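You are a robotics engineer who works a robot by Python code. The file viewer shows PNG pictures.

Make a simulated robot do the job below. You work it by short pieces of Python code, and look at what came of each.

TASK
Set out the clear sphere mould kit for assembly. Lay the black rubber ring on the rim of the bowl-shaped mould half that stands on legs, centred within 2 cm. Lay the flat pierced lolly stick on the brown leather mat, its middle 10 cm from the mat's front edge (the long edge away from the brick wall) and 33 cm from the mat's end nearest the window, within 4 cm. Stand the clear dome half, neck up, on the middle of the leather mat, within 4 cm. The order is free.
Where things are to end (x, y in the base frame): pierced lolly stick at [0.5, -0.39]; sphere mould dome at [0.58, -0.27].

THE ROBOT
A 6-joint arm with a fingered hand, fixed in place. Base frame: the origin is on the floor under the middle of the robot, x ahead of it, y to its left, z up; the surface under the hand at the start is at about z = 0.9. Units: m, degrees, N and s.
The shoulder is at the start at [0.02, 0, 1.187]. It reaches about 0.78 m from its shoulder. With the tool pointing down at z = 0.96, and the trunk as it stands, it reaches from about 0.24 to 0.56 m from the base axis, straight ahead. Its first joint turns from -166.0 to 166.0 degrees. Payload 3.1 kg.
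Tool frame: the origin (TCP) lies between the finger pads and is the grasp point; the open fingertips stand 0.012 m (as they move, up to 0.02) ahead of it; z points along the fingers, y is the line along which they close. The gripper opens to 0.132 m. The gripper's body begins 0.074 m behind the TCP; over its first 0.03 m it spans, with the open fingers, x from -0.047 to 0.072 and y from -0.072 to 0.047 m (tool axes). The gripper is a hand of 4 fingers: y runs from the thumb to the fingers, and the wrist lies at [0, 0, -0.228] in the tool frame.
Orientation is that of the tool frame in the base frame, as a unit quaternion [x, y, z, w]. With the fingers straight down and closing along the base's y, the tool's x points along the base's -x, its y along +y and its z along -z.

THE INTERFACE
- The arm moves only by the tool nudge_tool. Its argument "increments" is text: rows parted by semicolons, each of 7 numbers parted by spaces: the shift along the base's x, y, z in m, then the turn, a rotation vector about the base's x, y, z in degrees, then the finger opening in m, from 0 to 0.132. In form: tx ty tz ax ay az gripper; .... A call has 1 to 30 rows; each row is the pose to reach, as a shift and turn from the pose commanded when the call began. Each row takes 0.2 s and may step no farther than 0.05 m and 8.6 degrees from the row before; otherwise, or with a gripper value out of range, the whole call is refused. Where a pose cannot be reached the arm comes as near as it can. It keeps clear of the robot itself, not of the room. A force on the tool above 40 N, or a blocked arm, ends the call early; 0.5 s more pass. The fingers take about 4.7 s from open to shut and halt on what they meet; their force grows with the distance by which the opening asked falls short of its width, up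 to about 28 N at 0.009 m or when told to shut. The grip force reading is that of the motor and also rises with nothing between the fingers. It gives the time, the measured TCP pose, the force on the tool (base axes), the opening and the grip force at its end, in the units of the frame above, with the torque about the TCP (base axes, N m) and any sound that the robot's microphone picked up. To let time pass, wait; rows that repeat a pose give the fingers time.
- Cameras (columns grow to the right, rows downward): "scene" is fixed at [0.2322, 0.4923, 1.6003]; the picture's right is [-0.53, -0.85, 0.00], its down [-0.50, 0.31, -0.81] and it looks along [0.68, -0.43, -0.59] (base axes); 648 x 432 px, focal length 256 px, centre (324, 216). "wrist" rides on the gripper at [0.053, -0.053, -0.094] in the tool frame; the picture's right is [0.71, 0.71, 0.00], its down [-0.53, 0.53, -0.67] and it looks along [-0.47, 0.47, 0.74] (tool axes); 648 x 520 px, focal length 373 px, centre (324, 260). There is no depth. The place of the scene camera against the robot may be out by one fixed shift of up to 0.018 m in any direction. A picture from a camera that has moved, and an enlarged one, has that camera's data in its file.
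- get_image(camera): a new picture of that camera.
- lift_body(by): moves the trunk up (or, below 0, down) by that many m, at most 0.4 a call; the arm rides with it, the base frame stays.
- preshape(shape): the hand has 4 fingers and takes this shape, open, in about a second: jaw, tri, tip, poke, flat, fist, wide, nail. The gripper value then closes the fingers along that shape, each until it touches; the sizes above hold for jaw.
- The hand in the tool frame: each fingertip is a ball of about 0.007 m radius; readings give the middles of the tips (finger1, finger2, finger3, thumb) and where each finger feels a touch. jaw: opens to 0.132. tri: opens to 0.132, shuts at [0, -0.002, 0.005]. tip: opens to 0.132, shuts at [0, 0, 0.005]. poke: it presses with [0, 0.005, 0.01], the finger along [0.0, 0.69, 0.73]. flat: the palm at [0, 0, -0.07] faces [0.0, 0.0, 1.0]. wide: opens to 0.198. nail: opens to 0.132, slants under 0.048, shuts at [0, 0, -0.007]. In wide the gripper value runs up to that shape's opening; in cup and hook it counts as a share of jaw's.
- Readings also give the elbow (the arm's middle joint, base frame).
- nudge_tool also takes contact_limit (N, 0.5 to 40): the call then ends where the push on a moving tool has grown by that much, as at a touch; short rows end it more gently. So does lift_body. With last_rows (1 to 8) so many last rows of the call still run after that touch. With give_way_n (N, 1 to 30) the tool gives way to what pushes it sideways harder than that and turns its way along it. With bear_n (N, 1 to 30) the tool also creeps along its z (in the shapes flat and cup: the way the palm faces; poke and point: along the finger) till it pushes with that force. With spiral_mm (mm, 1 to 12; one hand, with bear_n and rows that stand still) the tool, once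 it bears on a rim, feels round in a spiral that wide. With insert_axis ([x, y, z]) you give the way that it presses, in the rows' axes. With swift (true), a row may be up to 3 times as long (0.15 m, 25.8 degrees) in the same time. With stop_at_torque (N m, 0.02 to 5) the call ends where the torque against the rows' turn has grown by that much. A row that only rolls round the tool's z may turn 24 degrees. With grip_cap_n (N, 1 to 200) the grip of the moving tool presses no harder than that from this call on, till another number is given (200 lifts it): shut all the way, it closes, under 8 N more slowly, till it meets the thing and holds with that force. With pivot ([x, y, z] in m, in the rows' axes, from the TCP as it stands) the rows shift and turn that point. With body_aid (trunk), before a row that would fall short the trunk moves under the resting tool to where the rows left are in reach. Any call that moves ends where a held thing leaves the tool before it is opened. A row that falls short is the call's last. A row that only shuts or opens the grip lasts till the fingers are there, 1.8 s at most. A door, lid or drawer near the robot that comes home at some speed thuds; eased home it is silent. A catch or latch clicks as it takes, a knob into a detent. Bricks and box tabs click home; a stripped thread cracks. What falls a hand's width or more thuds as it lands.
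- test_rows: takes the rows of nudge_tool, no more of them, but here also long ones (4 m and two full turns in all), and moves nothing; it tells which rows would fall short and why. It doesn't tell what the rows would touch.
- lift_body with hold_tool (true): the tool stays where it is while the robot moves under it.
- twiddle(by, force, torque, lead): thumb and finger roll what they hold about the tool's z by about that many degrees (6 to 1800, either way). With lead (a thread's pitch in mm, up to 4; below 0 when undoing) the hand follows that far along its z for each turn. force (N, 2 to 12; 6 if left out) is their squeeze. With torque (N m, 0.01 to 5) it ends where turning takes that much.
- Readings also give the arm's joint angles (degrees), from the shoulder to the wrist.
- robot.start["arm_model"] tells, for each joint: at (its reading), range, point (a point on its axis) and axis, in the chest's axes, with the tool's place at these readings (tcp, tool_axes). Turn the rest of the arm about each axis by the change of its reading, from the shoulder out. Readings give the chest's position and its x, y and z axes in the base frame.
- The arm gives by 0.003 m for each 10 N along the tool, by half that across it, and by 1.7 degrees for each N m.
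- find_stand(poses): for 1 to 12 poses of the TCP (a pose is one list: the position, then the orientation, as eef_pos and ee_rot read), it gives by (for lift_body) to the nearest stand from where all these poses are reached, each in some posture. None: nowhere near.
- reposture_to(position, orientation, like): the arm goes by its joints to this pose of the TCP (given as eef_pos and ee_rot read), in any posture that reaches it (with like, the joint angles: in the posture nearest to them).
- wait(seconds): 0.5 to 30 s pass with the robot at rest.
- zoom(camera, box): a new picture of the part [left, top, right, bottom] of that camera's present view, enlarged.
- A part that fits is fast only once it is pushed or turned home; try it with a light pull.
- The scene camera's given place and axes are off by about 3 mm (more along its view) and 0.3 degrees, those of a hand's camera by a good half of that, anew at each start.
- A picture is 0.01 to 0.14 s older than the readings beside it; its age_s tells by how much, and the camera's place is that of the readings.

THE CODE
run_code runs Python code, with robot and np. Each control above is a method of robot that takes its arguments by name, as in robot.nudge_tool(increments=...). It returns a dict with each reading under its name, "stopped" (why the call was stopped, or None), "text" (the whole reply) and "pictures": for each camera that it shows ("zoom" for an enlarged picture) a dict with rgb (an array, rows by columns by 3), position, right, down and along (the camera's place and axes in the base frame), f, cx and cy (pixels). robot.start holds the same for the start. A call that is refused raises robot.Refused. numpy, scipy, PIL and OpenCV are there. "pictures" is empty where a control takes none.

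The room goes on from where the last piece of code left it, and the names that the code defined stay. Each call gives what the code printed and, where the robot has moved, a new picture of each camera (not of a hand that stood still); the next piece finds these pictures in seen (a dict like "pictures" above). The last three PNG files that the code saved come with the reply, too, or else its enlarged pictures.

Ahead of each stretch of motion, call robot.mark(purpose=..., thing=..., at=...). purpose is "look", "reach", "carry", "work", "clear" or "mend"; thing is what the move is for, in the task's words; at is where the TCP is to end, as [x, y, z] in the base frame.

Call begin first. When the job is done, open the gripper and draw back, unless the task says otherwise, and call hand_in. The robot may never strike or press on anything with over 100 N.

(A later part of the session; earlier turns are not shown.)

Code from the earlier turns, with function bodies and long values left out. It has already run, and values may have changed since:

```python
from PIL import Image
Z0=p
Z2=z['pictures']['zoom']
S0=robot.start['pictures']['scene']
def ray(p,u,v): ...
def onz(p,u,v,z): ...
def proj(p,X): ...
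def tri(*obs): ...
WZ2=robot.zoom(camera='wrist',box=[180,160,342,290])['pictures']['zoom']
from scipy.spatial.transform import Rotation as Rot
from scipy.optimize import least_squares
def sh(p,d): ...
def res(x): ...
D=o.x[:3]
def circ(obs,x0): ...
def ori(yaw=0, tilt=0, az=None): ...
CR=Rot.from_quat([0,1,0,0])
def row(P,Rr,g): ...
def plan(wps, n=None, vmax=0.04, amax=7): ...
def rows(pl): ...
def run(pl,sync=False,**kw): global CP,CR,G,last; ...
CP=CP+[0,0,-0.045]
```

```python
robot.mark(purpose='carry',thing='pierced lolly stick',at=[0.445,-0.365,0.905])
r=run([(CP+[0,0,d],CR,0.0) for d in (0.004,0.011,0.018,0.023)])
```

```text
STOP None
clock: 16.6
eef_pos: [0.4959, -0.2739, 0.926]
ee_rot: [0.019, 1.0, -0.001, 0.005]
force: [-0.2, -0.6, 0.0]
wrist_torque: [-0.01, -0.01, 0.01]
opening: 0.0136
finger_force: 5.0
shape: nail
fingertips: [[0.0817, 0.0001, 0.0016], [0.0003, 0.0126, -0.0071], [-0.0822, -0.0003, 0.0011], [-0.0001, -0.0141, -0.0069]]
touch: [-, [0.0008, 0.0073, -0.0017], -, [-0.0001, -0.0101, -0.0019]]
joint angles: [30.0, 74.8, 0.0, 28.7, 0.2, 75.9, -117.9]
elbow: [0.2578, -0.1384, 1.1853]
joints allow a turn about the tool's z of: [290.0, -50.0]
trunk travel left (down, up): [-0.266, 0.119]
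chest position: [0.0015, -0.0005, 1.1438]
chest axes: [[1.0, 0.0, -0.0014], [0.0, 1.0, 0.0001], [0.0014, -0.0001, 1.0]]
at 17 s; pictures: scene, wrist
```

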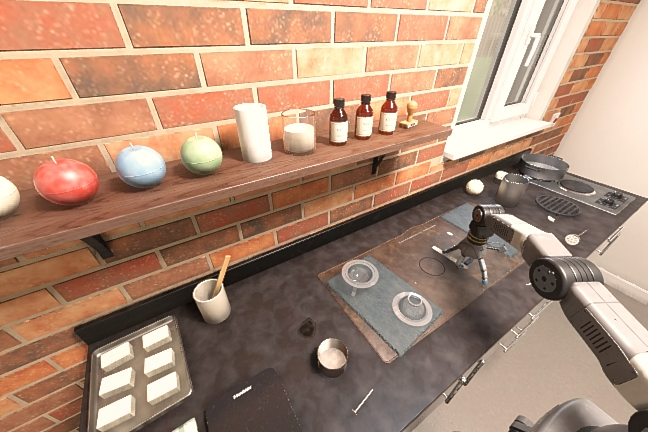

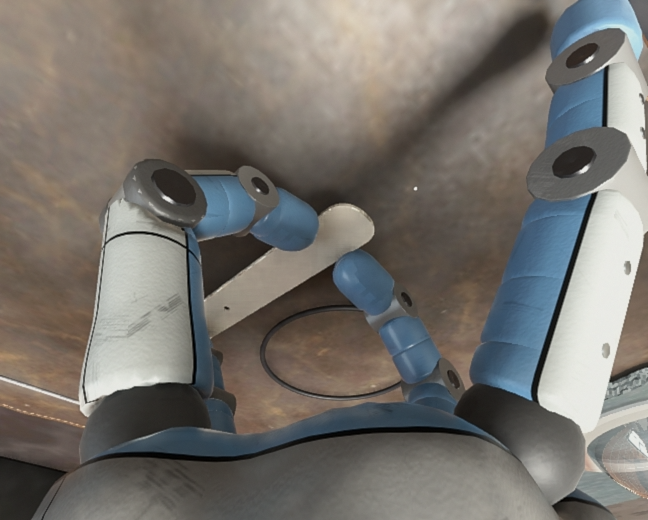

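```python
W3=seen['wrist']
B1=robot.zoom(camera='scene',box=[410,225,518,297])['pictures']['zoom']
B2=robot.zoom(camera='wrist',box=[190,185,400,353])['pictures']['zoom']
for P,y,t in [([0.445,-0.365,0.915],-27,2),([0.447,-0.365,0.915],-27,3),([0.45,-0.365,0.915],-27,4),([0.44,-0.36,0.915],-27,1.5)]:
    print(P,y,t,robot.test_rows(increments=row(P,ori(y,t),0))['text'])
```

```text
[0.445, -0.365, 0.915] -27 2 would fall short: row 1 (row 1: the arm is stretched; short by 0.013 m and 3.0 degrees; no clear posture reaches the last pose from here; it does with the tool turned by [-7.0, -13.0, 0.0] degrees about the base axes; with body_aid the robot looks for a place from which the rows are in reach)
fingertips at the last pose, as now bent (base frame): [[0.372, -0.329, 0.91], [0.451, -0.355, 0.921], [0.518, -0.404, 0.916], [0.439, -0.379, 0.921]]
[0.447, -0.365, 0.915] -27 3 every row is in reach
fingertips at the last pose, as now bent (base frame): [[0.374, -0.329, 0.909], [0.453, -0.355, 0.921], [0.52, -0.404, 0.917], [0.441, -0.379, 0.921]]
[0.45, -0.365, 0.915] -27 4 every row is in reach
fingertips at the last pose, as now bent (base frame): [[0.377, -0.329, 0.907], [0.456, -0.355, 0.921], [0.523, -0.404, 0.919], [0.443, -0.379, 0.921]]
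[0.44, -0.36, 0.915] -27 1.5 every row is in reach
fingertips at the last pose, as now bent (base frame): [[0.367, -0.324, 0.911], [0.446, -0.35, 0.921], [0.513, -0.399, 0.915], [0.434, -0.374, 0.921]]
at 17 s; pictures: scene, wrist, 061_zoom.png, 062_zoom.png
```

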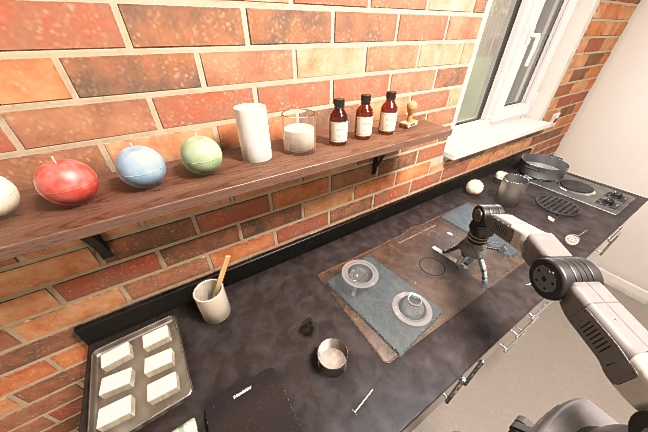

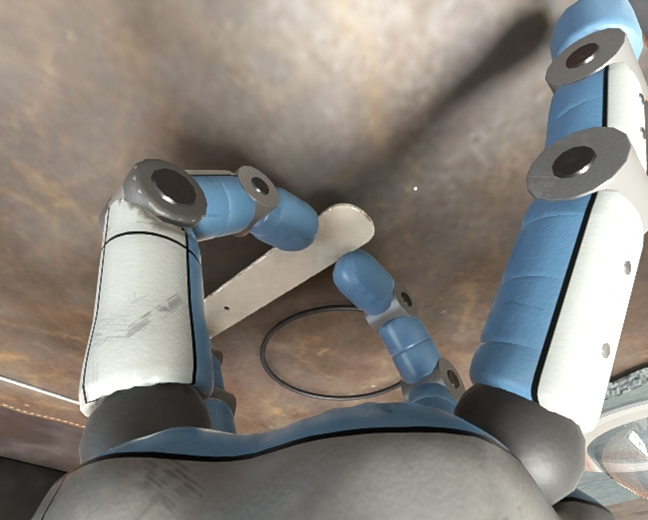

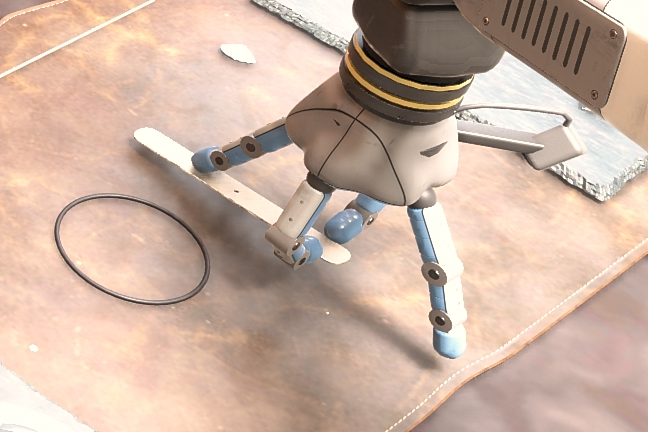

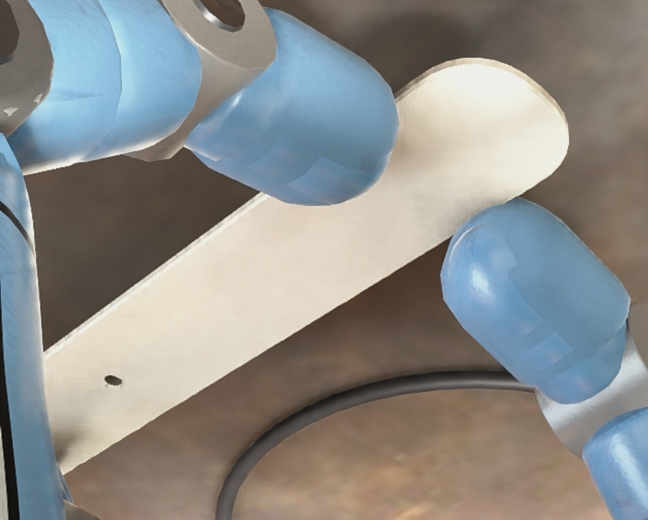

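```python
print('cord',onz(sh(Z0,D),568,215,.9),onz(sh(Z0,D),622,193,.9),onz(sh(Z0,D),634,144,.9))
Rp=ori(-27,3.5)
pl=plan([([0.465,-0.322,0.930],ori(-15,2.5),0),([0.434,-0.357,0.919],Rp,0)],n=10)
t=robot.test_rows(increments=rows(pl))['text'];print(t)
if t.startswith('every'): r=run(pl)
```

```text
cord [ 0.3403 -0.4021  0.9   ] [ 0.3197 -0.5059  0.9   ] [ 0.3548 -0.6275  0.9   ]
every row is in reach
fingertips at the last pose, as now bent (base frame): [[0.361, -0.321, 0.912], [0.44, -0.347, 0.925], [0.507, -0.396, 0.922], [0.427, -0.371, 0.925]]
STOP None
clock: 19.0
eef_pos: [0.4341, -0.3575, 0.9168]
ee_rot: [0.234, 0.972, -0.006, 0.028]
force: [-0.5, -1.5, 0.4]
wrist_torque: [0.05, 0.02, -0.01]
opening: 0.0136
finger_force: 4.7
shape: nail
fingertips: [[0.0797, 0.0008, 0.0028], [0.0003, 0.0126, -0.0071], [-0.0822, -0.0003, 0.0011], [-0.0001, -0.0141, -0.0069]]
touch: [-, [0.0008, 0.0078, -0.0011], -, [0.001, -0.0096, -0.0013]]
joint angles: [41.3, 69.4, 0.0, 41.2, 1.0, 66.3, -104.5]
elbow: [0.2208, -0.1793, 1.2099]
joints allow a turn about the tool's z of: [270.0, -60.0]
trunk travel left (down, up): [-0.266, 0.119]
chest position: [0.0013, -0.0007, 1.1438]
chest axes: [[1.0, 0.0, -0.0012], [0.0, 1.0, 0.0003], [0.0012, -0.0003, 1.0]]
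at 19 s; pictures: scene, wrist
```

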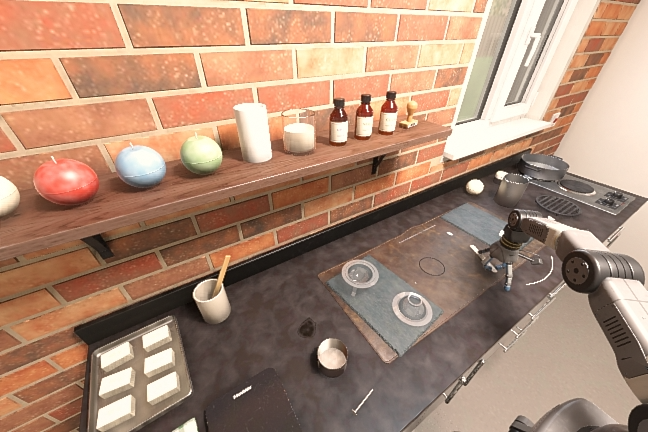

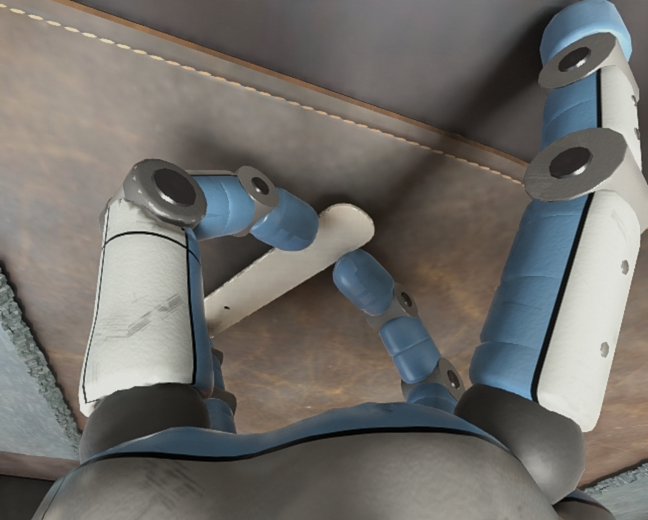

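```python
pl=plan([([0.447,-0.3635,0.908],Rp,0)],n=5)
t=robot.test_rows(increments=rows(pl))['text'];print(t)
if t.startswith('every'): r=run(pl,contact_limit=3,grip_cap_n=2.5)
```

```text
every row is in reach
fingertips at the last pose, as now bent (base frame): [[0.376, -0.329, 0.9], [0.453, -0.353, 0.914], [0.52, -0.402, 0.911], [0.44, -0.377, 0.914]]
STOP None
clock: 20.5
eef_pos: [0.4476, -0.3644, 0.9069]
ee_rot: [0.233, 0.972, -0.005, 0.029]
force: [0.0, -0.3, 1.3]
wrist_torque: [0.07, 0.09, -0.01]
opening: 0.0133
finger_force: 2.8
shape: nail
fingertips: [[0.0886, 0.0001, -0.0039], [0.0003, 0.0126, -0.0071], [-0.0905, 0.0001, -0.0041], [-0.0001, -0.0141, -0.0069]]
touch: [[0.0892, 0.0, 0.0021], [0.0005, 0.0076, -0.0009], -, [-0.0004, -0.0101, -0.0011]]
joint angles: [40.9, 78.6, 0.0, 24.7, 1.0, 73.3, -104.1]
elbow: [0.228, -0.18, 1.1647]
joints allow a turn about the tool's z of: [270.0, -60.0]
trunk travel left (down, up): [-0.266, 0.119]
chest position: [0.0013, -0.0006, 1.1438]
chest axes: [[1.0, 0.0, -0.0012], [0.0, 1.0, 0.0001], [0.0012, -0.0001, 1.0]]
at 21 s; pictures: scene, wrist
```

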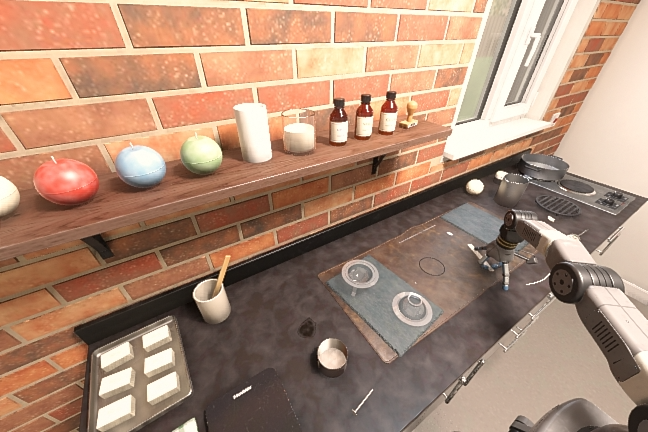

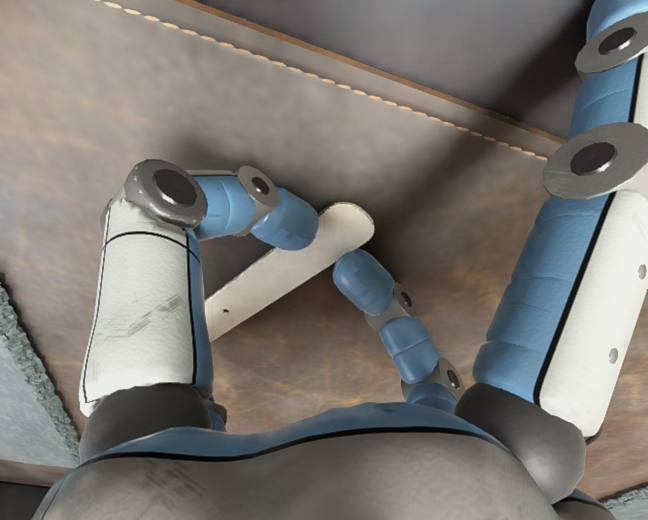

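```python
print('slate1 edge',onz(sh(Z2,D),628,314,.903),onz(sh(Z2,D),400,140,.91))
robot.mark(purpose='clear',thing='pierced lolly stick',at=[0.444,-0.36,0.93])
r=run([(CP,CR,0.028),(CP+[0,0,0.004],CR,0.028),(CP+[-0.001,0.001,0.013],CR,0.028),(CP+[-0.003,0.003,0.022],CR,0.028)])
```

```text
slate1 edge [ 0.4213 -0.0749  0.903 ] [ 0.5717 -0.0525  0.91  ]
STOP None
clock: 22.4
eef_pos: [0.4436, -0.3634, 0.9294]
ee_rot: [0.233, 0.972, -0.006, 0.032]
force: [0.2, -0.1, 0.1]
wrist_torque: [-0.02, 0.02, -0.02]
opening: 0.0278
finger_force: 0.0
shape: nail
fingertips: [[0.0961, 0.0008, -0.0089], [-0.0006, 0.0216, -0.0069], [-0.0957, 0.0, -0.0089], [-0.0004, -0.0213, -0.0063]]
joint angles: [40.9, 73.0, 0.0, 31.5, 1.0, 71.9, -104.2]
elbow: [0.2255, -0.1796, 1.1925]
joints allow a turn about the tool's z of: [270.0, -60.0]
trunk travel left (down, up): [-0.266, 0.119]
chest position: [0.0013, -0.0007, 1.1438]
chest axes: [[1.0, 0.0, -0.0012], [0.0, 1.0, 0.0003], [0.0012, -0.0003, 1.0]]
at 22 s; pictures: scene, wrist
```

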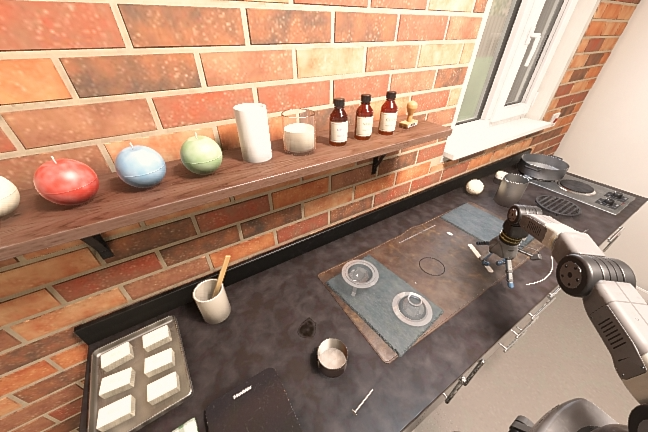

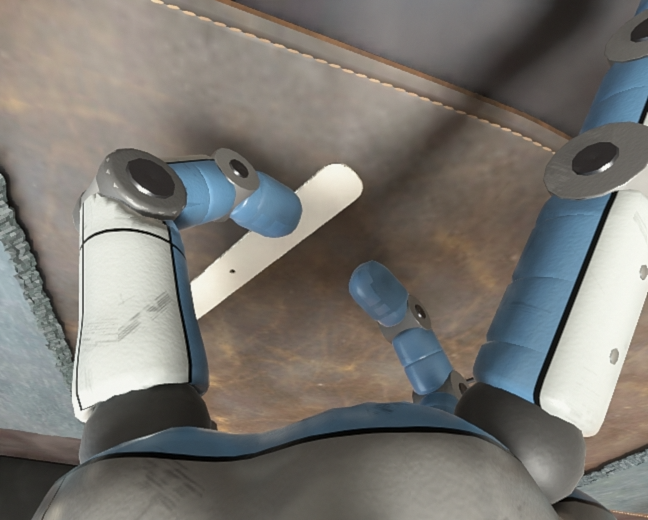

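```python
print('stick middle',onz(seen['wrist'],232.7,271.5,0.904))
RC=np.array([0.5645,-0.195]);az=np.degrees(np.arctan2(RC[1],RC[0]-0.019));e=np.array([np.cos(np.radians(az)),np.sin(np.radians(az))])
gp=RC-0.0436*e;print(az,gp)
Rr=ori(az-90,0)
robot.mark(purpose='reach',thing='black rubber ring',at=[gp[0],gp[1],0.903])
pl=plan([([0.468,-0.29,0.955],ori(-60,1,-30),0.02),([0.512,-0.195,0.945],ori(az-84,0),0.015),([gp[0],gp[1],0.915],Rr,0.015)],n=18)
t=robot.test_rows(increments=rows(pl))['text'];print(t)
if t.startswith('every'): r=run(pl)
```

```text
stick middle [ 0.4984 -0.3875  0.904 ]
-19.67045659924689 [ 0.5234 -0.1803]
every row is in reach
fingertips at the last pose, as now bent (base frame): [[0.556, -0.091, 0.923], [0.543, -0.189, 0.921], [0.491, -0.272, 0.923], [0.504, -0.175, 0.921]]
STOP None
clock: 27.0
eef_pos: [0.5244, -0.1811, 0.9141]
ee_rot: [0.817, 0.577, -0.002, 0.0]
force: [-0.8, -0.5, -0.5]
wrist_torque: [0.0, 0.04, 0.01]
opening: 0.0157
finger_force: 0.1
shape: nail
fingertips: [[0.0912, 0.0004, -0.0054], [-0.0002, 0.0135, -0.0073], [-0.0957, 0.0001, -0.0109], [-0.0006, -0.0151, -0.0071]]
joint angles: [19.9, 70.0, 0.0, 40.5, 0.0, 69.6, -0.4]
elbow: [0.2744, -0.0923, 1.2078]
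joints allow a turn about the tool's z of: [170.0, -170.0]
trunk travel left (down, up): [-0.266, 0.119]
chest position: [0.0017, -0.0002, 1.1438]
chest axes: [[1.0, 0.0, -0.0015], [0.0, 1.0, -0.0002], [0.0015, 0.0002, 1.0]]
at 27 s; pictures: scene, wrist
```

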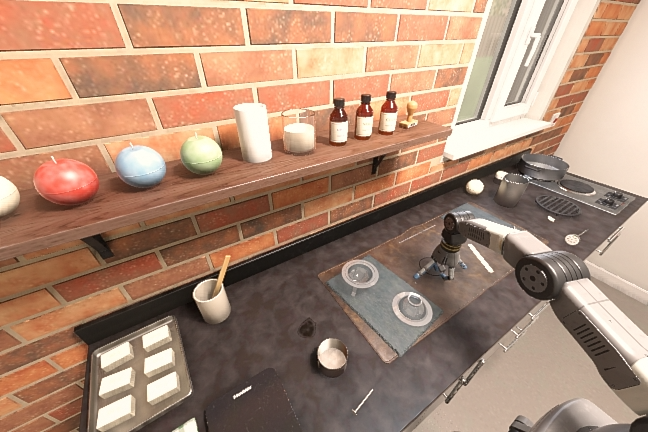

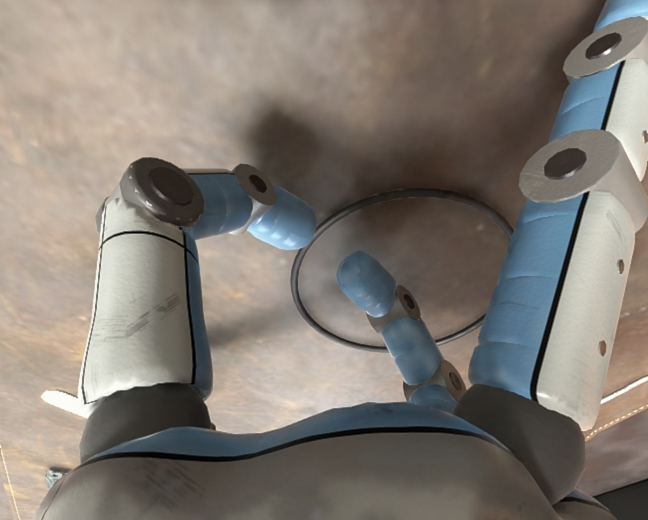

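```python
W4=seen['wrist']
def circz(p,pts,z):
    Q=np.array([onz(p,u,v,z)[:2] for u,v in pts])
    o=least_squares(lambda x:np.linalg.norm(Q-x[:2],axis=1)-x[2],list(Q.mean(0))+[.04]);return o.x,np.round(o.fun*1000,1)
c,_=circz(W4,[(294,278),(303,315),(350,344),(380,349),(470,327),(505,224),(420,192),(350,209),(303,250)],0.9045);print(c,_)
Rm=Rot.from_quat(last['ee_rot']);Pm=np.array(last['eef_pos'])
print(Rm.inv().apply(np.r_[c[:2],.9045]-Pm))
```

```text
[ 0.5641 -0.1947  0.0425] [-0.2  0.7  0.  -0.1 -0.4  0.5  0.  -0.3 -0.2]
[0.0005 0.042  0.0095]
at 27 s; pictures: none, as the robot has not moved
```

```python
r=run([(CP+[0,0,-d],CR,0.015) for d in (0.003,0.005,0.006,0.006,0.006,0.006,0.006,0.006,0.006)],sync=True,bear_n=3,grip_cap_n=5)
```

```text
STOP None
clock: 29.0
eef_pos: [0.5242, -0.1814, 0.9014]
ee_rot: [0.817, 0.577, -0.001, 0.0]
force: [0.0, -0.6, 3.3]
mean force: [0.03, -0.1, 1.6]
wrist_torque: [0.04, -0.01, -0.02]
opening: 0.0162
finger_force: 0.1
shape: nail
fingertips: [[0.0939, 0.0014, -0.0079], [-0.0002, 0.0135, -0.0073], [-0.0957, 0.0001, -0.0109], [0.0002, -0.0142, -0.0075]]
touch: [-, [0.0003, 0.0134, -0.001], -, [0.0003, -0.0135, -0.0012]]
joint angles: [19.9, 71.6, 0.0, 39.9, 0.0, 68.6, -0.4]
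elbow: [0.2754, -0.0907, 1.1999]
joints allow a turn about the tool's z of: [170.0, -170.0]
trunk travel left (down, up): [-0.266, 0.119]
chest position: [0.0014, 0.0, 1.1438]
chest axes: [[1.0, 0.0, -0.0013], [0.0, 1.0, -0.0003], [0.0013, 0.0003, 1.0]]
at 29 s; pictures: scene, wrist
```

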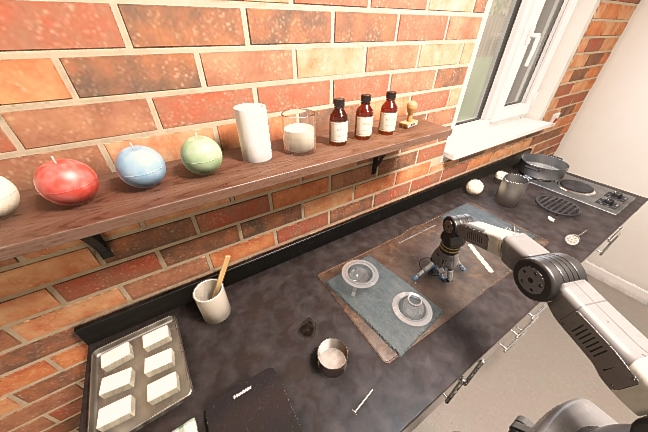

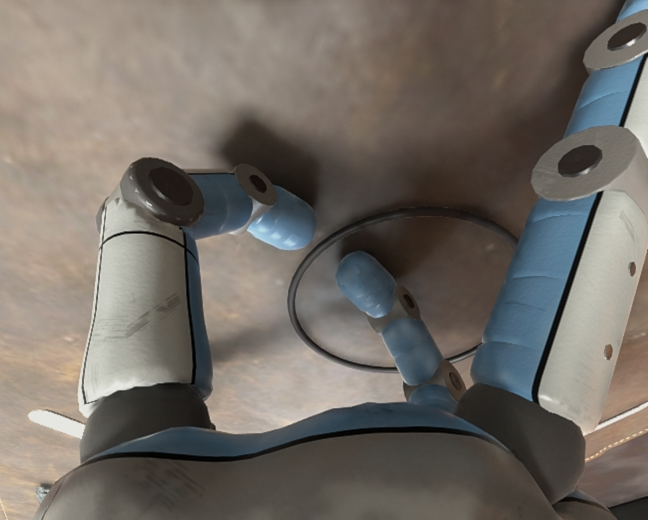

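```python
r=run([(CP,CR,0.0)]*3,sync=True,bear_n=3,grip_cap_n=5)
C1=robot.zoom(camera='wrist',box=[260,190,400,302])['pictures']['zoom']
```

```text
STOP None
clock: 30.7
eef_pos: [0.5232, -0.1817, 0.9034]
ee_rot: [0.817, 0.577, -0.001, 0.0]
force: [0.7, 0.1, 3.1]
mean force: [0.22, 0.33, 3.36]
wrist_torque: [0.03, -0.01, 0.02]
opening: 0.0
finger_force: 5.0
shape: nail
fingertips: [[0.0919, 0.0006, -0.005], [-0.0004, 0.0062, -0.006], [-0.0917, 0.0007, -0.0053], [-0.0004, -0.0036, -0.0074]]
touch: [[0.0918, 0.0006, -0.0004], [-0.0001, 0.0016, -0.0025], [-0.0915, -0.0003, 0.0003], [-0.0002, 0.0004, -0.0022]]
joint angles: [19.9, 71.5, 0.0, 40.0, 0.1, 68.6, -0.4]
elbow: [0.2746, -0.092, 1.2004]
joints allow a turn about the tool's z of: [170.0, -170.0]
trunk travel left (down, up): [-0.266, 0.119]
chest position: [0.0013, 0.0012, 1.144]
chest axes: [[1.0, 0.0, -0.0012], [0.0, 1.0, -0.0005], [0.0012, 0.0005, 1.0]]
at 31 s; pictures: scene, wrist, 082_zoom.png
```

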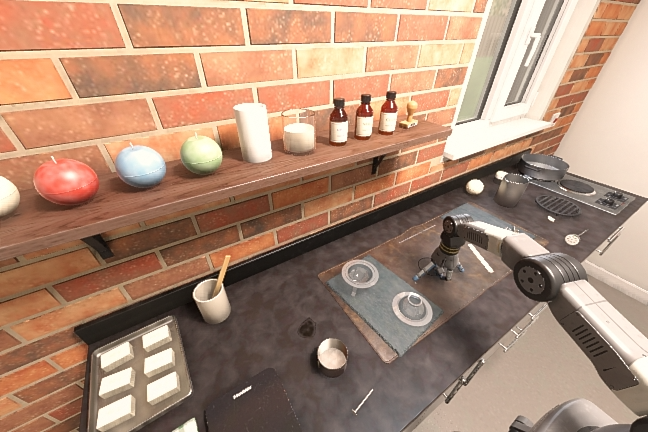

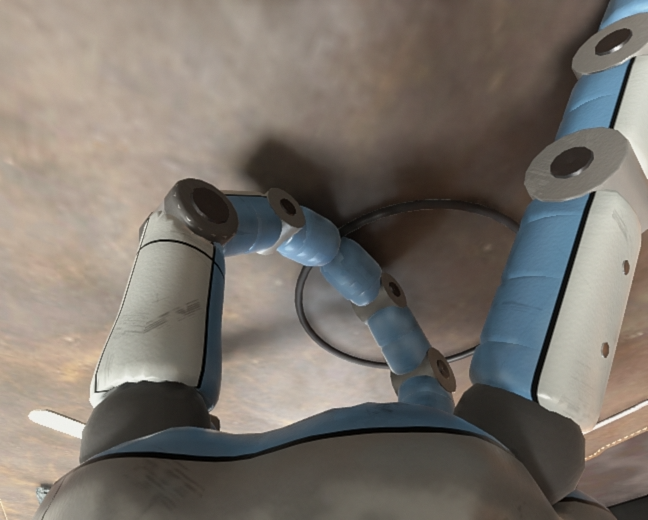

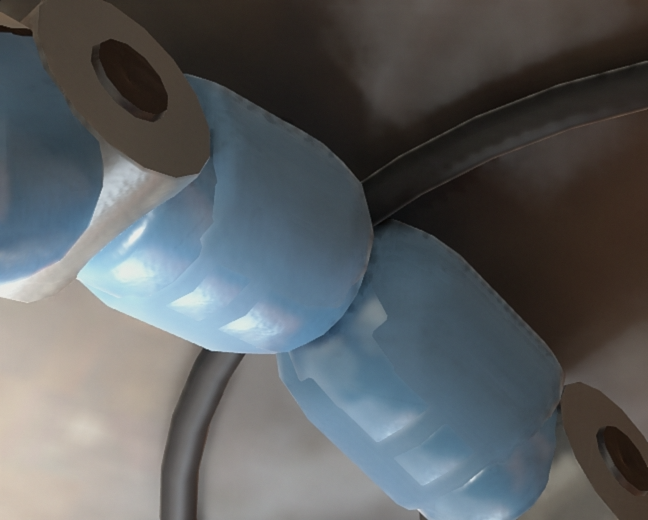

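```python
robot.mark(purpose='carry',thing='black rubber ring',at=[0.593,0.082,0.972])
r=run([(CP+[0,0,d],CR,0.0) for d in (0.004,0.011,0.019,0.027,0.033)])
```

```text
STOP None
clock: 32.1
eef_pos: [0.5237, -0.1815, 0.9339]
ee_rot: [0.817, 0.577, -0.002, 0.0]
force: [0.3, 0.2, 0.8]
wrist_torque: [-0.02, -0.01, 0.05]
opening: 0.0
finger_force: 5.1
shape: nail
fingertips: [[0.0869, 0.0005, -0.002], [-0.0001, 0.0074, -0.0066], [-0.0841, 0.0, 0.0005], [-0.0004, -0.0036, -0.0074]]
touch: [-, [0.0003, 0.002, -0.0026], -, [-0.0009, 0.0, -0.0018]]
joint angles: [19.9, 68.2, 0.0, 39.7, 0.0, 72.1, -0.4]
elbow: [0.2723, -0.093, 1.2127]
joints allow a turn about the tool's z of: [170.0, -170.0]
trunk travel left (down, up): [-0.266, 0.119]
chest position: [0.0017, 0.0009, 1.144]
chest axes: [[1.0, 0.0, -0.0015], [0.0, 1.0, -0.0002], [0.0015, 0.0002, 1.0]]
at 32 s; pictures: scene, wrist
```

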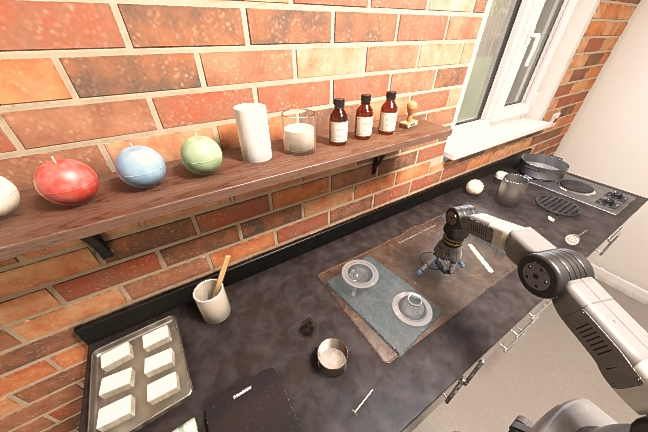

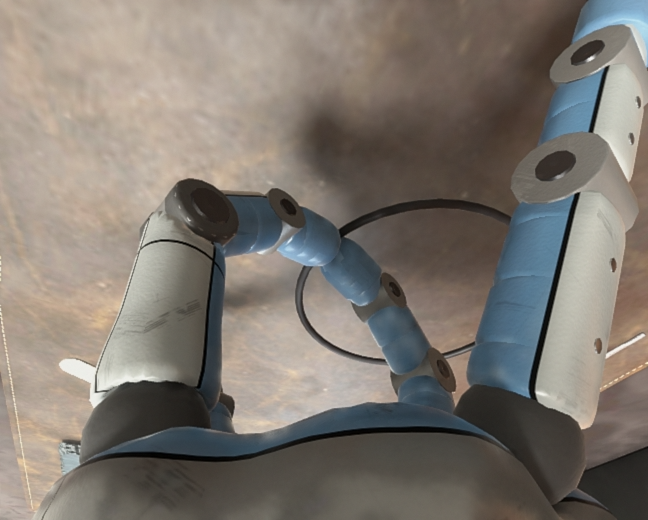

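```python
import cv2
from scipy.ndimage import map_coordinates, gaussian_filter
W5=seen['wrist']
S=sh(S0,D)
print('back',onz(S,90,343,.9),onz(S,300,256,.9))
def onx(p,u,v,x):
    o,d=ray(p,u,v);return o+d*(x-o[0])/d[0]
xw=onz(S,300,256,.9)[0]+0.02
a=onx(S,330,137,xw);print('shelf back',a,'front',onz(S,300,168,a[2]),onz(S,0,247,a[2]))
def ring3(obs,x0,Rm,Pm,rad=0.0428,pinch=None):
    def f(x):
        c=Pm+Rm.apply(x[:3]);n=Rm.apply(Rot.from_rotvec([x[3],x[4],0]).apply([0,0,1]));r=[]
        for p,pts in obs:
            for u,v in pts:
                o,d=ray(p,u,v);X=o+d*((c-o)@n)/(d@n);r.append((np.linalg.norm(X-c)-rad)*1000)
        return r
    o=least_squares(f,x0);return o.x[:3],np.degrees(o.x[3:]),np.round(o.fun,1)
Rm=Rot.from_quat(last['ee_rot']);Pm=np.array(last['eef_pos'])
print(ring3([(W5,[(346,230),(380,213),(435,203.5),(480,209),(507,219),(305,271),(299,295),(308,327),(340,351),(380,361),(450,354),(470,347)])],[0,.043,0,0,0],Rm,Pm))
C2=robot.zoom(camera='scene',box=[335,252,389,300])['pictures']['zoom']
C3=robot.zoom(camera='scene',box=[400,230,490,290])['pictures']['zoom']
```

```text
back [0.8812 0.837  0.9   ] [0.8698 0.1863 0.9   ]
shelf back [0.8898 0.043  1.3289] front [0.7443 0.2257 1.3289] [0.7452 0.7533 1.3289]
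(array([ 0.0044,  0.0436, -0.0011]), array([1.7214, 0.7502]), array([-0.2,  0.2,  0. , -0.2,  0.1,  0. , -0.2,  0.2, -0. , -0. , -0.1,
        0.1]))
at 32 s; pictures: 086_zoom.png, 087_zoom.png
```

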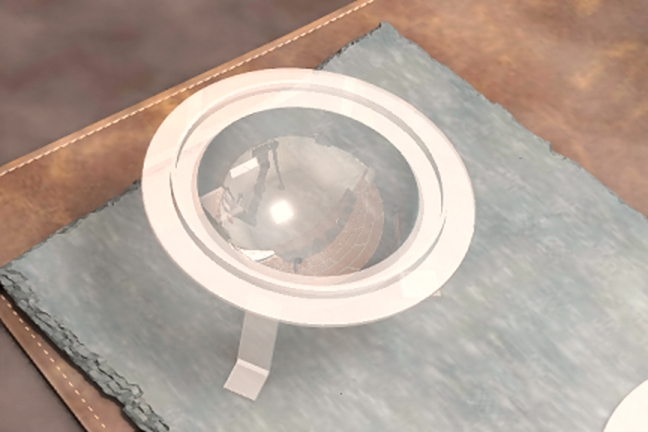

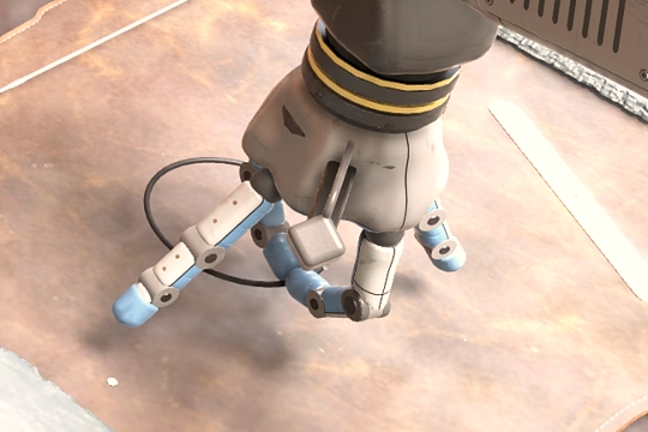

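```python
robot.mark(purpose='carry',thing='black rubber ring',at=[0.594,0.078,0.972])
r=robot.lift_body(by=0.058);print(r['stopped'],r['eef_pos'],r.get('touch'))
CP=CP+[0,0,0.058];print(CP)
rc=np.array([0.0044,0.0436,-0.001])
BC=np.array([0.636,0.089,0.97])
Rb=ori(8-90,9.5,8)
Pt=BC-Rb.apply(rc);Pt[2]=0.995;print(Pt)
pl=plan([([0.562,-0.06,1.012],ori(-6-90,4.5,-6),0),(Pt,Rb,0)],n=15)
t=robot.test_rows(increments=rows(pl))['text'];print(t)
if t.startswith('every') and not r['stopped']: r=run(pl)
```

```text
None [0.524, -0.1824, 0.9926] [None, [-0.0005, 0.002, -0.0014], None, [-0.0004, 0.0003, -0.0022]]
[ 0.5232 -0.1817  0.9944]
[0.5942 0.0787 0.995 ]
every row is in reach
fingertips at the last pose, as now bent (base frame): [[0.583, 0.165, 0.995], [0.601, 0.08, 1.001], [0.607, -0.004, 0.993], [0.59, 0.078, 0.999]]
STOP None
clock: 37.6
eef_pos: [0.5938, 0.0805, 0.9939]
ee_rot: [0.654, 0.752, 0.063, 0.055]
force: [0.0, 0.2, -0.8]
wrist_torque: [0.01, 0.0, 0.0]
opening: 0.0
finger_force: 4.9
shape: nail
fingertips: [[0.0869, 0.0005, -0.002], [-0.0001, 0.0074, -0.0066], [-0.0856, -0.0001, 0.0006], [-0.0004, -0.0036, -0.0074]]
touch: [-, [0.0, 0.0024, -0.0018], -, [-0.0017, 0.0003, -0.0015]]
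joint angles: [-7.9, 71.0, 0.0, 33.9, 0.1, 65.4, -0.1]
elbow: [0.2902, 0.0383, 1.2559]
joints allow a turn about the tool's z of: [170.0, -170.0]
trunk travel left (down, up): [-0.324, 0.061]
chest position: [0.0021, 0.0009, 1.2004]
chest axes: [[1.0, 0.0, -0.0017], [0.0, 1.0, -0.0009], [0.0017, 0.0009, 1.0]]
at 38 s; pictures: scene, wrist
```

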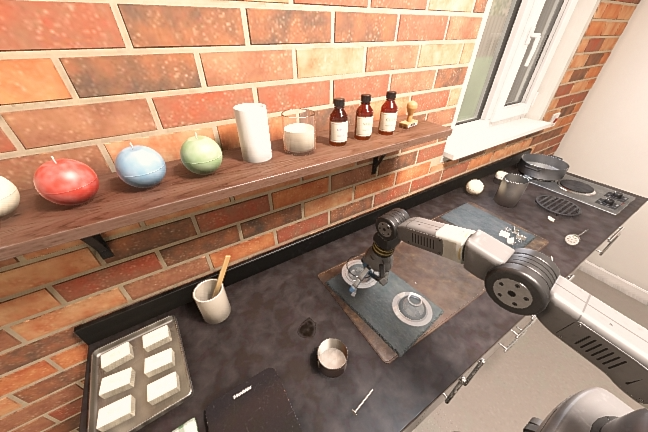

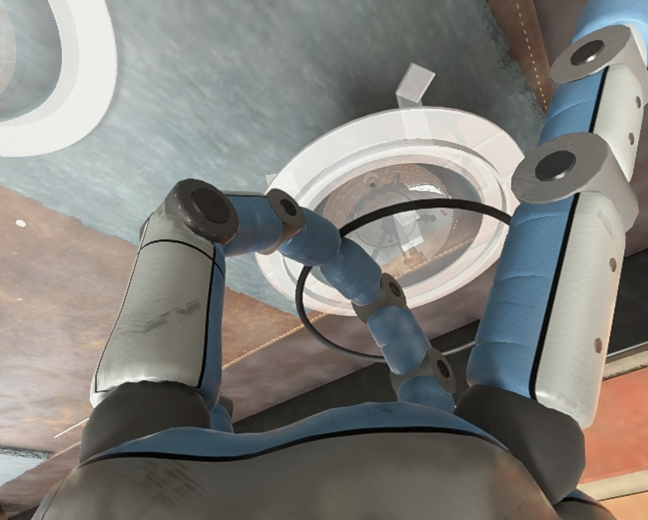

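```python
W6=seen['wrist']
E1=robot.zoom(camera='wrist',box=[240,80,540,320])['pictures']['zoom']
E2=robot.zoom(camera='wrist',box=[340,50,500,178])['pictures']['zoom']
E3=robot.zoom(camera='scene',box=[330,245,411,299])['pictures']['zoom']
```

```text
at 38 s; pictures: 092_zoom.png, 093_zoom.png, 094_zoom.png
```

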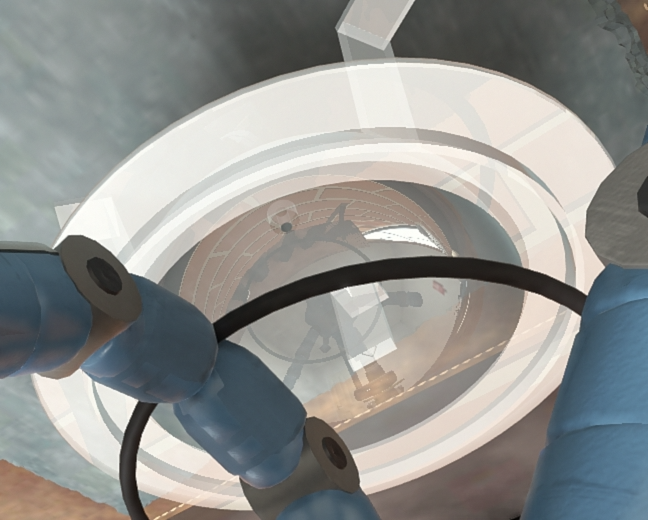

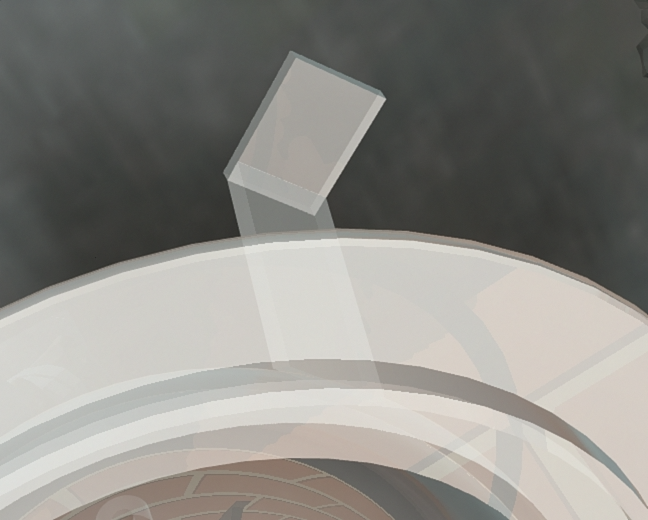

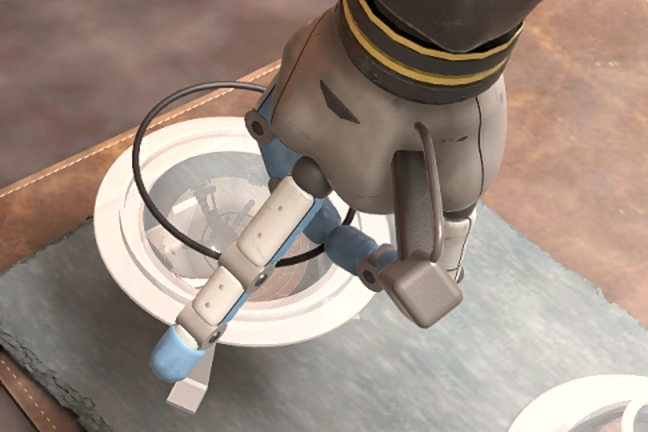

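```python
e1=[(85,200),(160,135),(250,88),(400,62),(500,74),(570,110),(612,165),(555,390),(470,448),(375,490),(210,508),(110,477),(50,422)]
w2=[(118,262),(320,115),(542,305),(340,450),(170,162),(480,173),(500,392),(180,388)]
c2=[(142,180),(285,68),(475,215),(335,325),(185,96),(420,116),(440,294),(190,273)]
print(circ([(E1,e1),(WZ2,w2)],[.636,.089,.97,.059]))
print(circ([(E1,e1),(WZ2,w2),(sh(C2,D),c2)],[.636,.089,.97,.059]))
for z in (.966,.968,.97,.972):
    print(z,circz(E1,e1,z)[0],circz(WZ2,w2,z)[0],circz(sh(C2,D),c2,z)[0])
z=.969
print('groove outer',circz(E1,[(385,128),(250,155),(160,220),(500,150),(580,270),(500,405),(360,470),(100,410)],z))
print('opening',circz(E1,[(380,180),(250,205),(480,208),(524,280),(490,370),(400,432)],z))
Rm=Rot.from_quat(last['ee_rot']);Pm=np.array(last['eef_pos'])
print('ring now',Pm+Rm.apply(rc))
n=Rm.apply(Rot.from_rotvec([1.7,.75,0],degrees=True).apply(np.eye(3)))
pts=[Pm+Rm.apply(rc)+0.0428*(np.cos(a)*n[0]+np.sin(a)*n[1]) for a in np.linspace(0,6.28,60)]
im=E3['rgb'].copy()
for q in proj(sh(E3,D),np.array(pts)): cv2.circle(im,(int(q[0]),int(q[1])),1,(255,0,0),-1)
Image.fromarray(im).save('ov.png')
```

```text
(array([0.6345, 0.0889, 0.9704, 0.0584]), array([-1.3, -1.1, -0.8, -0.8, -0.3, -0.1, -0.4,  1.4, -0.4, -0. ,  0.4,
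       -0.3, -1. , -0.1,  1.5,  1.3, -0.1,  0.2,  2.7, -0.3, -0.4]))
(array([0.6348, 0.0886, 0.9703, 0.0587]), array([-1.3, -1.1, -0.7, -0.8, -0.2, -0.1, -0.4,  1.1, -0.8, -0.5, -0.1,
       -0.8, -1.4, -0.7,  1.3,  1.5, -0.3, -0.3,  2.7, -0.3, -0.9, -0.1,
        1.7,  0.4, -0.5,  2.4, -0.3,  1.9, -1.5]))
0.966 [0.64   0.0877 0.0605] [0.6363 0.0905 0.0598] [0.6381 0.0852 0.0596]
0.968 [0.6379 0.0884 0.0594] [0.6349 0.0897 0.0594] [0.6368 0.0865 0.0594]
0.97 [0.6357 0.089  0.0584] [0.6335 0.0889 0.059 ] [0.6355 0.0877 0.0592]
0.972 [0.6335 0.0897 0.0573] [0.6321 0.0881 0.0587] [0.6343 0.089  0.059 ]
groove outer (array([0.6377, 0.0899, 0.0484]), array([-0.3,  0.5, -0.7, -0.4,  0.3,  0.9, -1.3,  0.8]))
opening (array([0.6369, 0.0893, 0.0388]), array([-0.5,  0.5, -0.4,  0.1,  0.7, -0.6]))
ring now [0.6356 0.0908 1.0022]
at 38 s; pictures: ov.png
```

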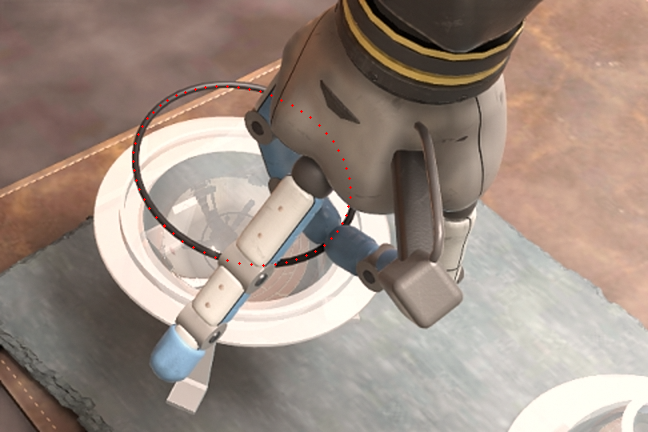

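```python
Rb2=ori(8-90,8.5,8)
pl=plan([(CP+[0.0003,-0.0012,-0.0205],Rb2,0)],n=6)
t=robot.test_rows(increments=rows(pl))['text'];print(t)
if t.startswith('every'): r=run(pl,contact_limit=2)
E4=robot.zoom(camera='wrist',box=[240,140,560,396])['pictures']['zoom']
E5=robot.zoom(camera='scene',box=[330,245,411,299])['pictures']['zoom']
```

```text
every row is in reach
fingertips at the last pose, as now bent (base frame): [[0.583, 0.164, 0.975], [0.601, 0.078, 0.981], [0.607, -0.007, 0.973], [0.591, 0.077, 0.979]]
STOP None
clock: 39.2
eef_pos: [0.5948, 0.0784, 0.9731]
ee_rot: [0.654, 0.752, 0.058, 0.05]
force: [0.0, 0.6, 0.6]
wrist_torque: [-0.01, 0.0, -0.03]
opening: 0.0
finger_force: 4.9
shape: nail
fingertips: [[0.0869, 0.0005, -0.002], [-0.0001, 0.0074, -0.0066], [-0.0856, -0.0001, 0.0006], [-0.0004, -0.0036, -0.0074]]
touch: [-, [-0.0001, 0.002, -0.0014], -, [0.0, -0.0011, -0.0021]]
joint angles: [-7.6, 74.9, 0.0, 30.3, 0.1, 65.9, -0.4]
elbow: [0.2893, 0.0385, 1.2367]
joints allow a turn about the tool's z of: [170.0, -170.0]
trunk travel left (down, up): [-0.324, 0.061]
chest position: [0.0018, 0.0009, 1.2004]
chest axes: [[1.0, 0.0, -0.0014], [0.0, 1.0, -0.001], [0.0014, 0.001, 1.0]]
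at 39 s; pictures: scene, wrist, 097_zoom.png, 098_zoom.png
```

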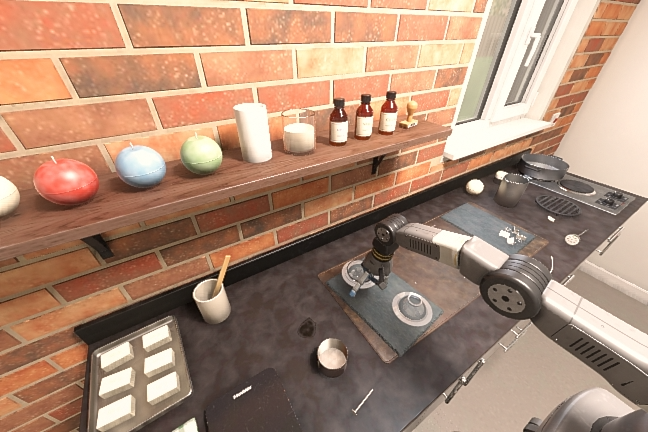

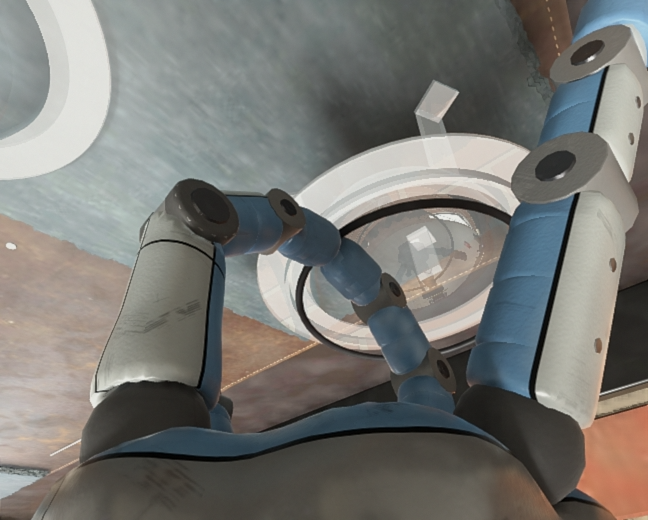

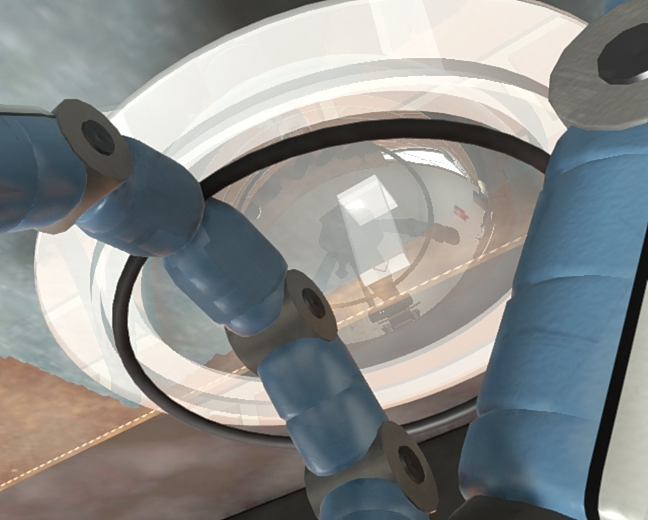

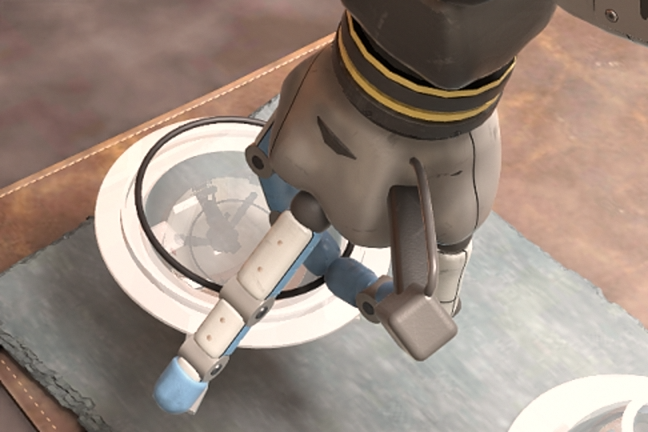

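```python
W7=seen['wrist']
e4=[(118,108),(200,50),(290,12),(540,6),(590,22),(36,260),(50,325),(100,385),(470,393)]
print(circ([(E1,e1),(E4,e4),(WZ2,w2)],[.636,.089,.97,.059]))
for z in (.966,.968,.97,.972): print(z,circz(E4,e4,z))
Rm=Rot.from_quat(last['ee_rot']);Pm=np.array(last['eef_pos'])
print('ring now',Pm+Rm.apply(rc))
a=np.hstack([E3['rgb'][100:430,80:400],E5['rgb'][100:430,80:400]]);Image.fromarray(a).resize((1280,660)).save('ov.png')
```

```text
(array([0.6346, 0.0895, 0.971 , 0.0584]), array([-0.6, -0.6, -0.4, -0.8, -0.5, -0.5, -1. ,  0.2, -1.5, -0.9,  0.1,
       -0.1, -0.5,  0.3,  0.7,  0.8, -0.1,  0.3, -1.5, -2.4, -1.9,  5.9,
        0.4,  2.5,  1.1, -1.2,  1.1,  3.3, -1.2, -0.8]))
0.966 (array([0.644 , 0.0896, 0.0634]), array([ 1.7,  1.6,  1.2, -1.7, -1.8,  0.1, -1.2, -1.5,  1.7]))
0.968 (array([0.6413, 0.0903, 0.062 ]), array([ 1.6,  1.6,  1.1, -1.6, -1.7,  0.1, -1.2, -1.5,  1.7]))
0.97 (array([0.6386, 0.091 , 0.0606]), array([ 1.6,  1.5,  1.1, -1.6, -1.7,  0. , -1.1, -1.5,  1.6]))
0.972 (array([0.6359, 0.0917, 0.0593]), array([ 1.5,  1.5,  1.1, -1.6, -1.6,  0. , -1.1, -1.4,  1.6]))
ring now [0.6367 0.0887 0.9808]
at 39 s; pictures: ov.png
```

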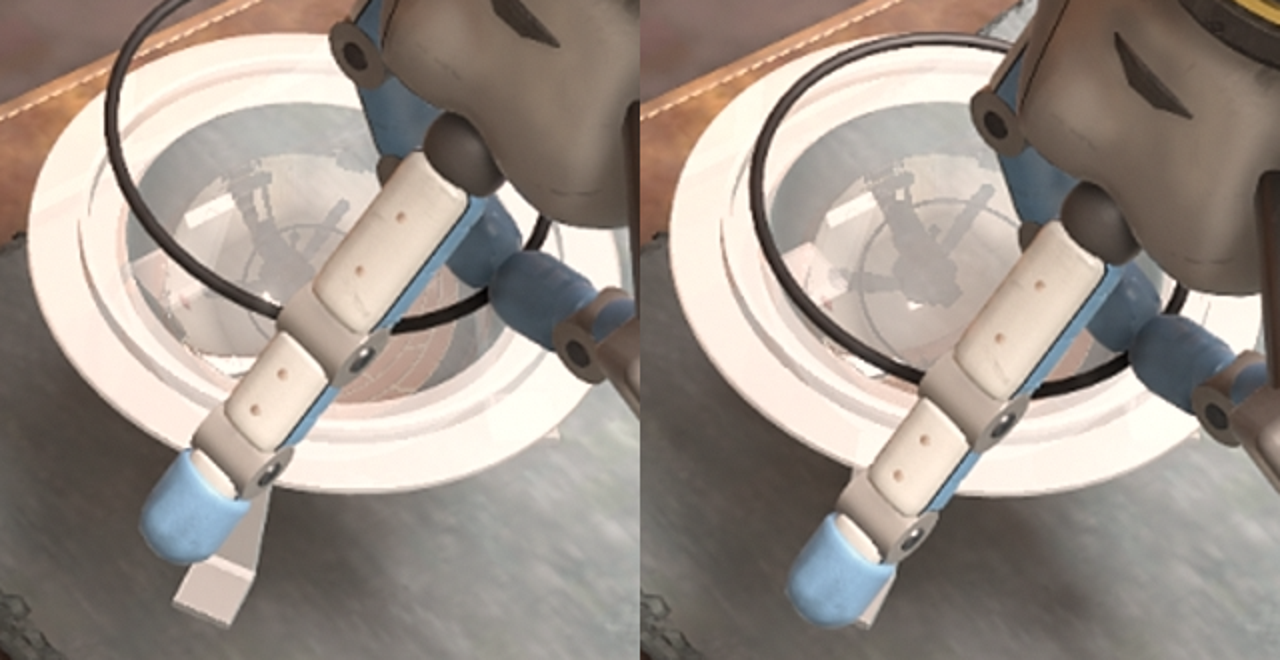

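```python
robot.mark(purpose='clear',thing='black rubber ring',at=[0.592,0.078,1.0])
r=run([(CP,CR,0.014),(CP+[0,0,0.003],CR,0.014),(CP+[-0.0005,0,0.011],CR,0.014),(CP+[-0.0015,0,0.02],CR,0.014),(CP+[-0.003,0,0.027],CR,0.014)])
E6=robot.zoom(camera='wrist',box=[240,80,560,336])['pictures']['zoom']
E7=robot.zoom(camera='scene',box=[330,245,411,299])['pictures']['zoom']
```

```text
STOP None
clock: 41.3
eef_pos: [0.5924, 0.077, 0.9993]
ee_rot: [0.654, 0.752, 0.058, 0.05]
force: [0.2, 0.6, 0.2]
wrist_torque: [0.03, 0.0, 0.03]
opening: 0.0141
finger_force: 0.1
shape: nail
fingertips: [[0.0954, 0.0001, -0.0097], [0.0004, 0.0143, -0.0058], [-0.0921, 0.0004, -0.005], [-0.0003, -0.014, -0.0072]]
joint angles: [-7.6, 71.0, 0.0, 32.6, 0.1, 67.5, -0.4]
elbow: [0.2865, 0.0354, 1.2546]
joints allow a turn about the tool's z of: [170.0, -170.0]
trunk travel left (down, up): [-0.324, 0.061]
chest position: [0.0021, 0.0009, 1.2004]
chest axes: [[1.0, 0.0, -0.0017], [0.0, 1.0, -0.0009], [0.0017, 0.0009, 1.0]]
at 41 s; pictures: scene, wrist, 101_zoom.png, 102_zoom.png
```

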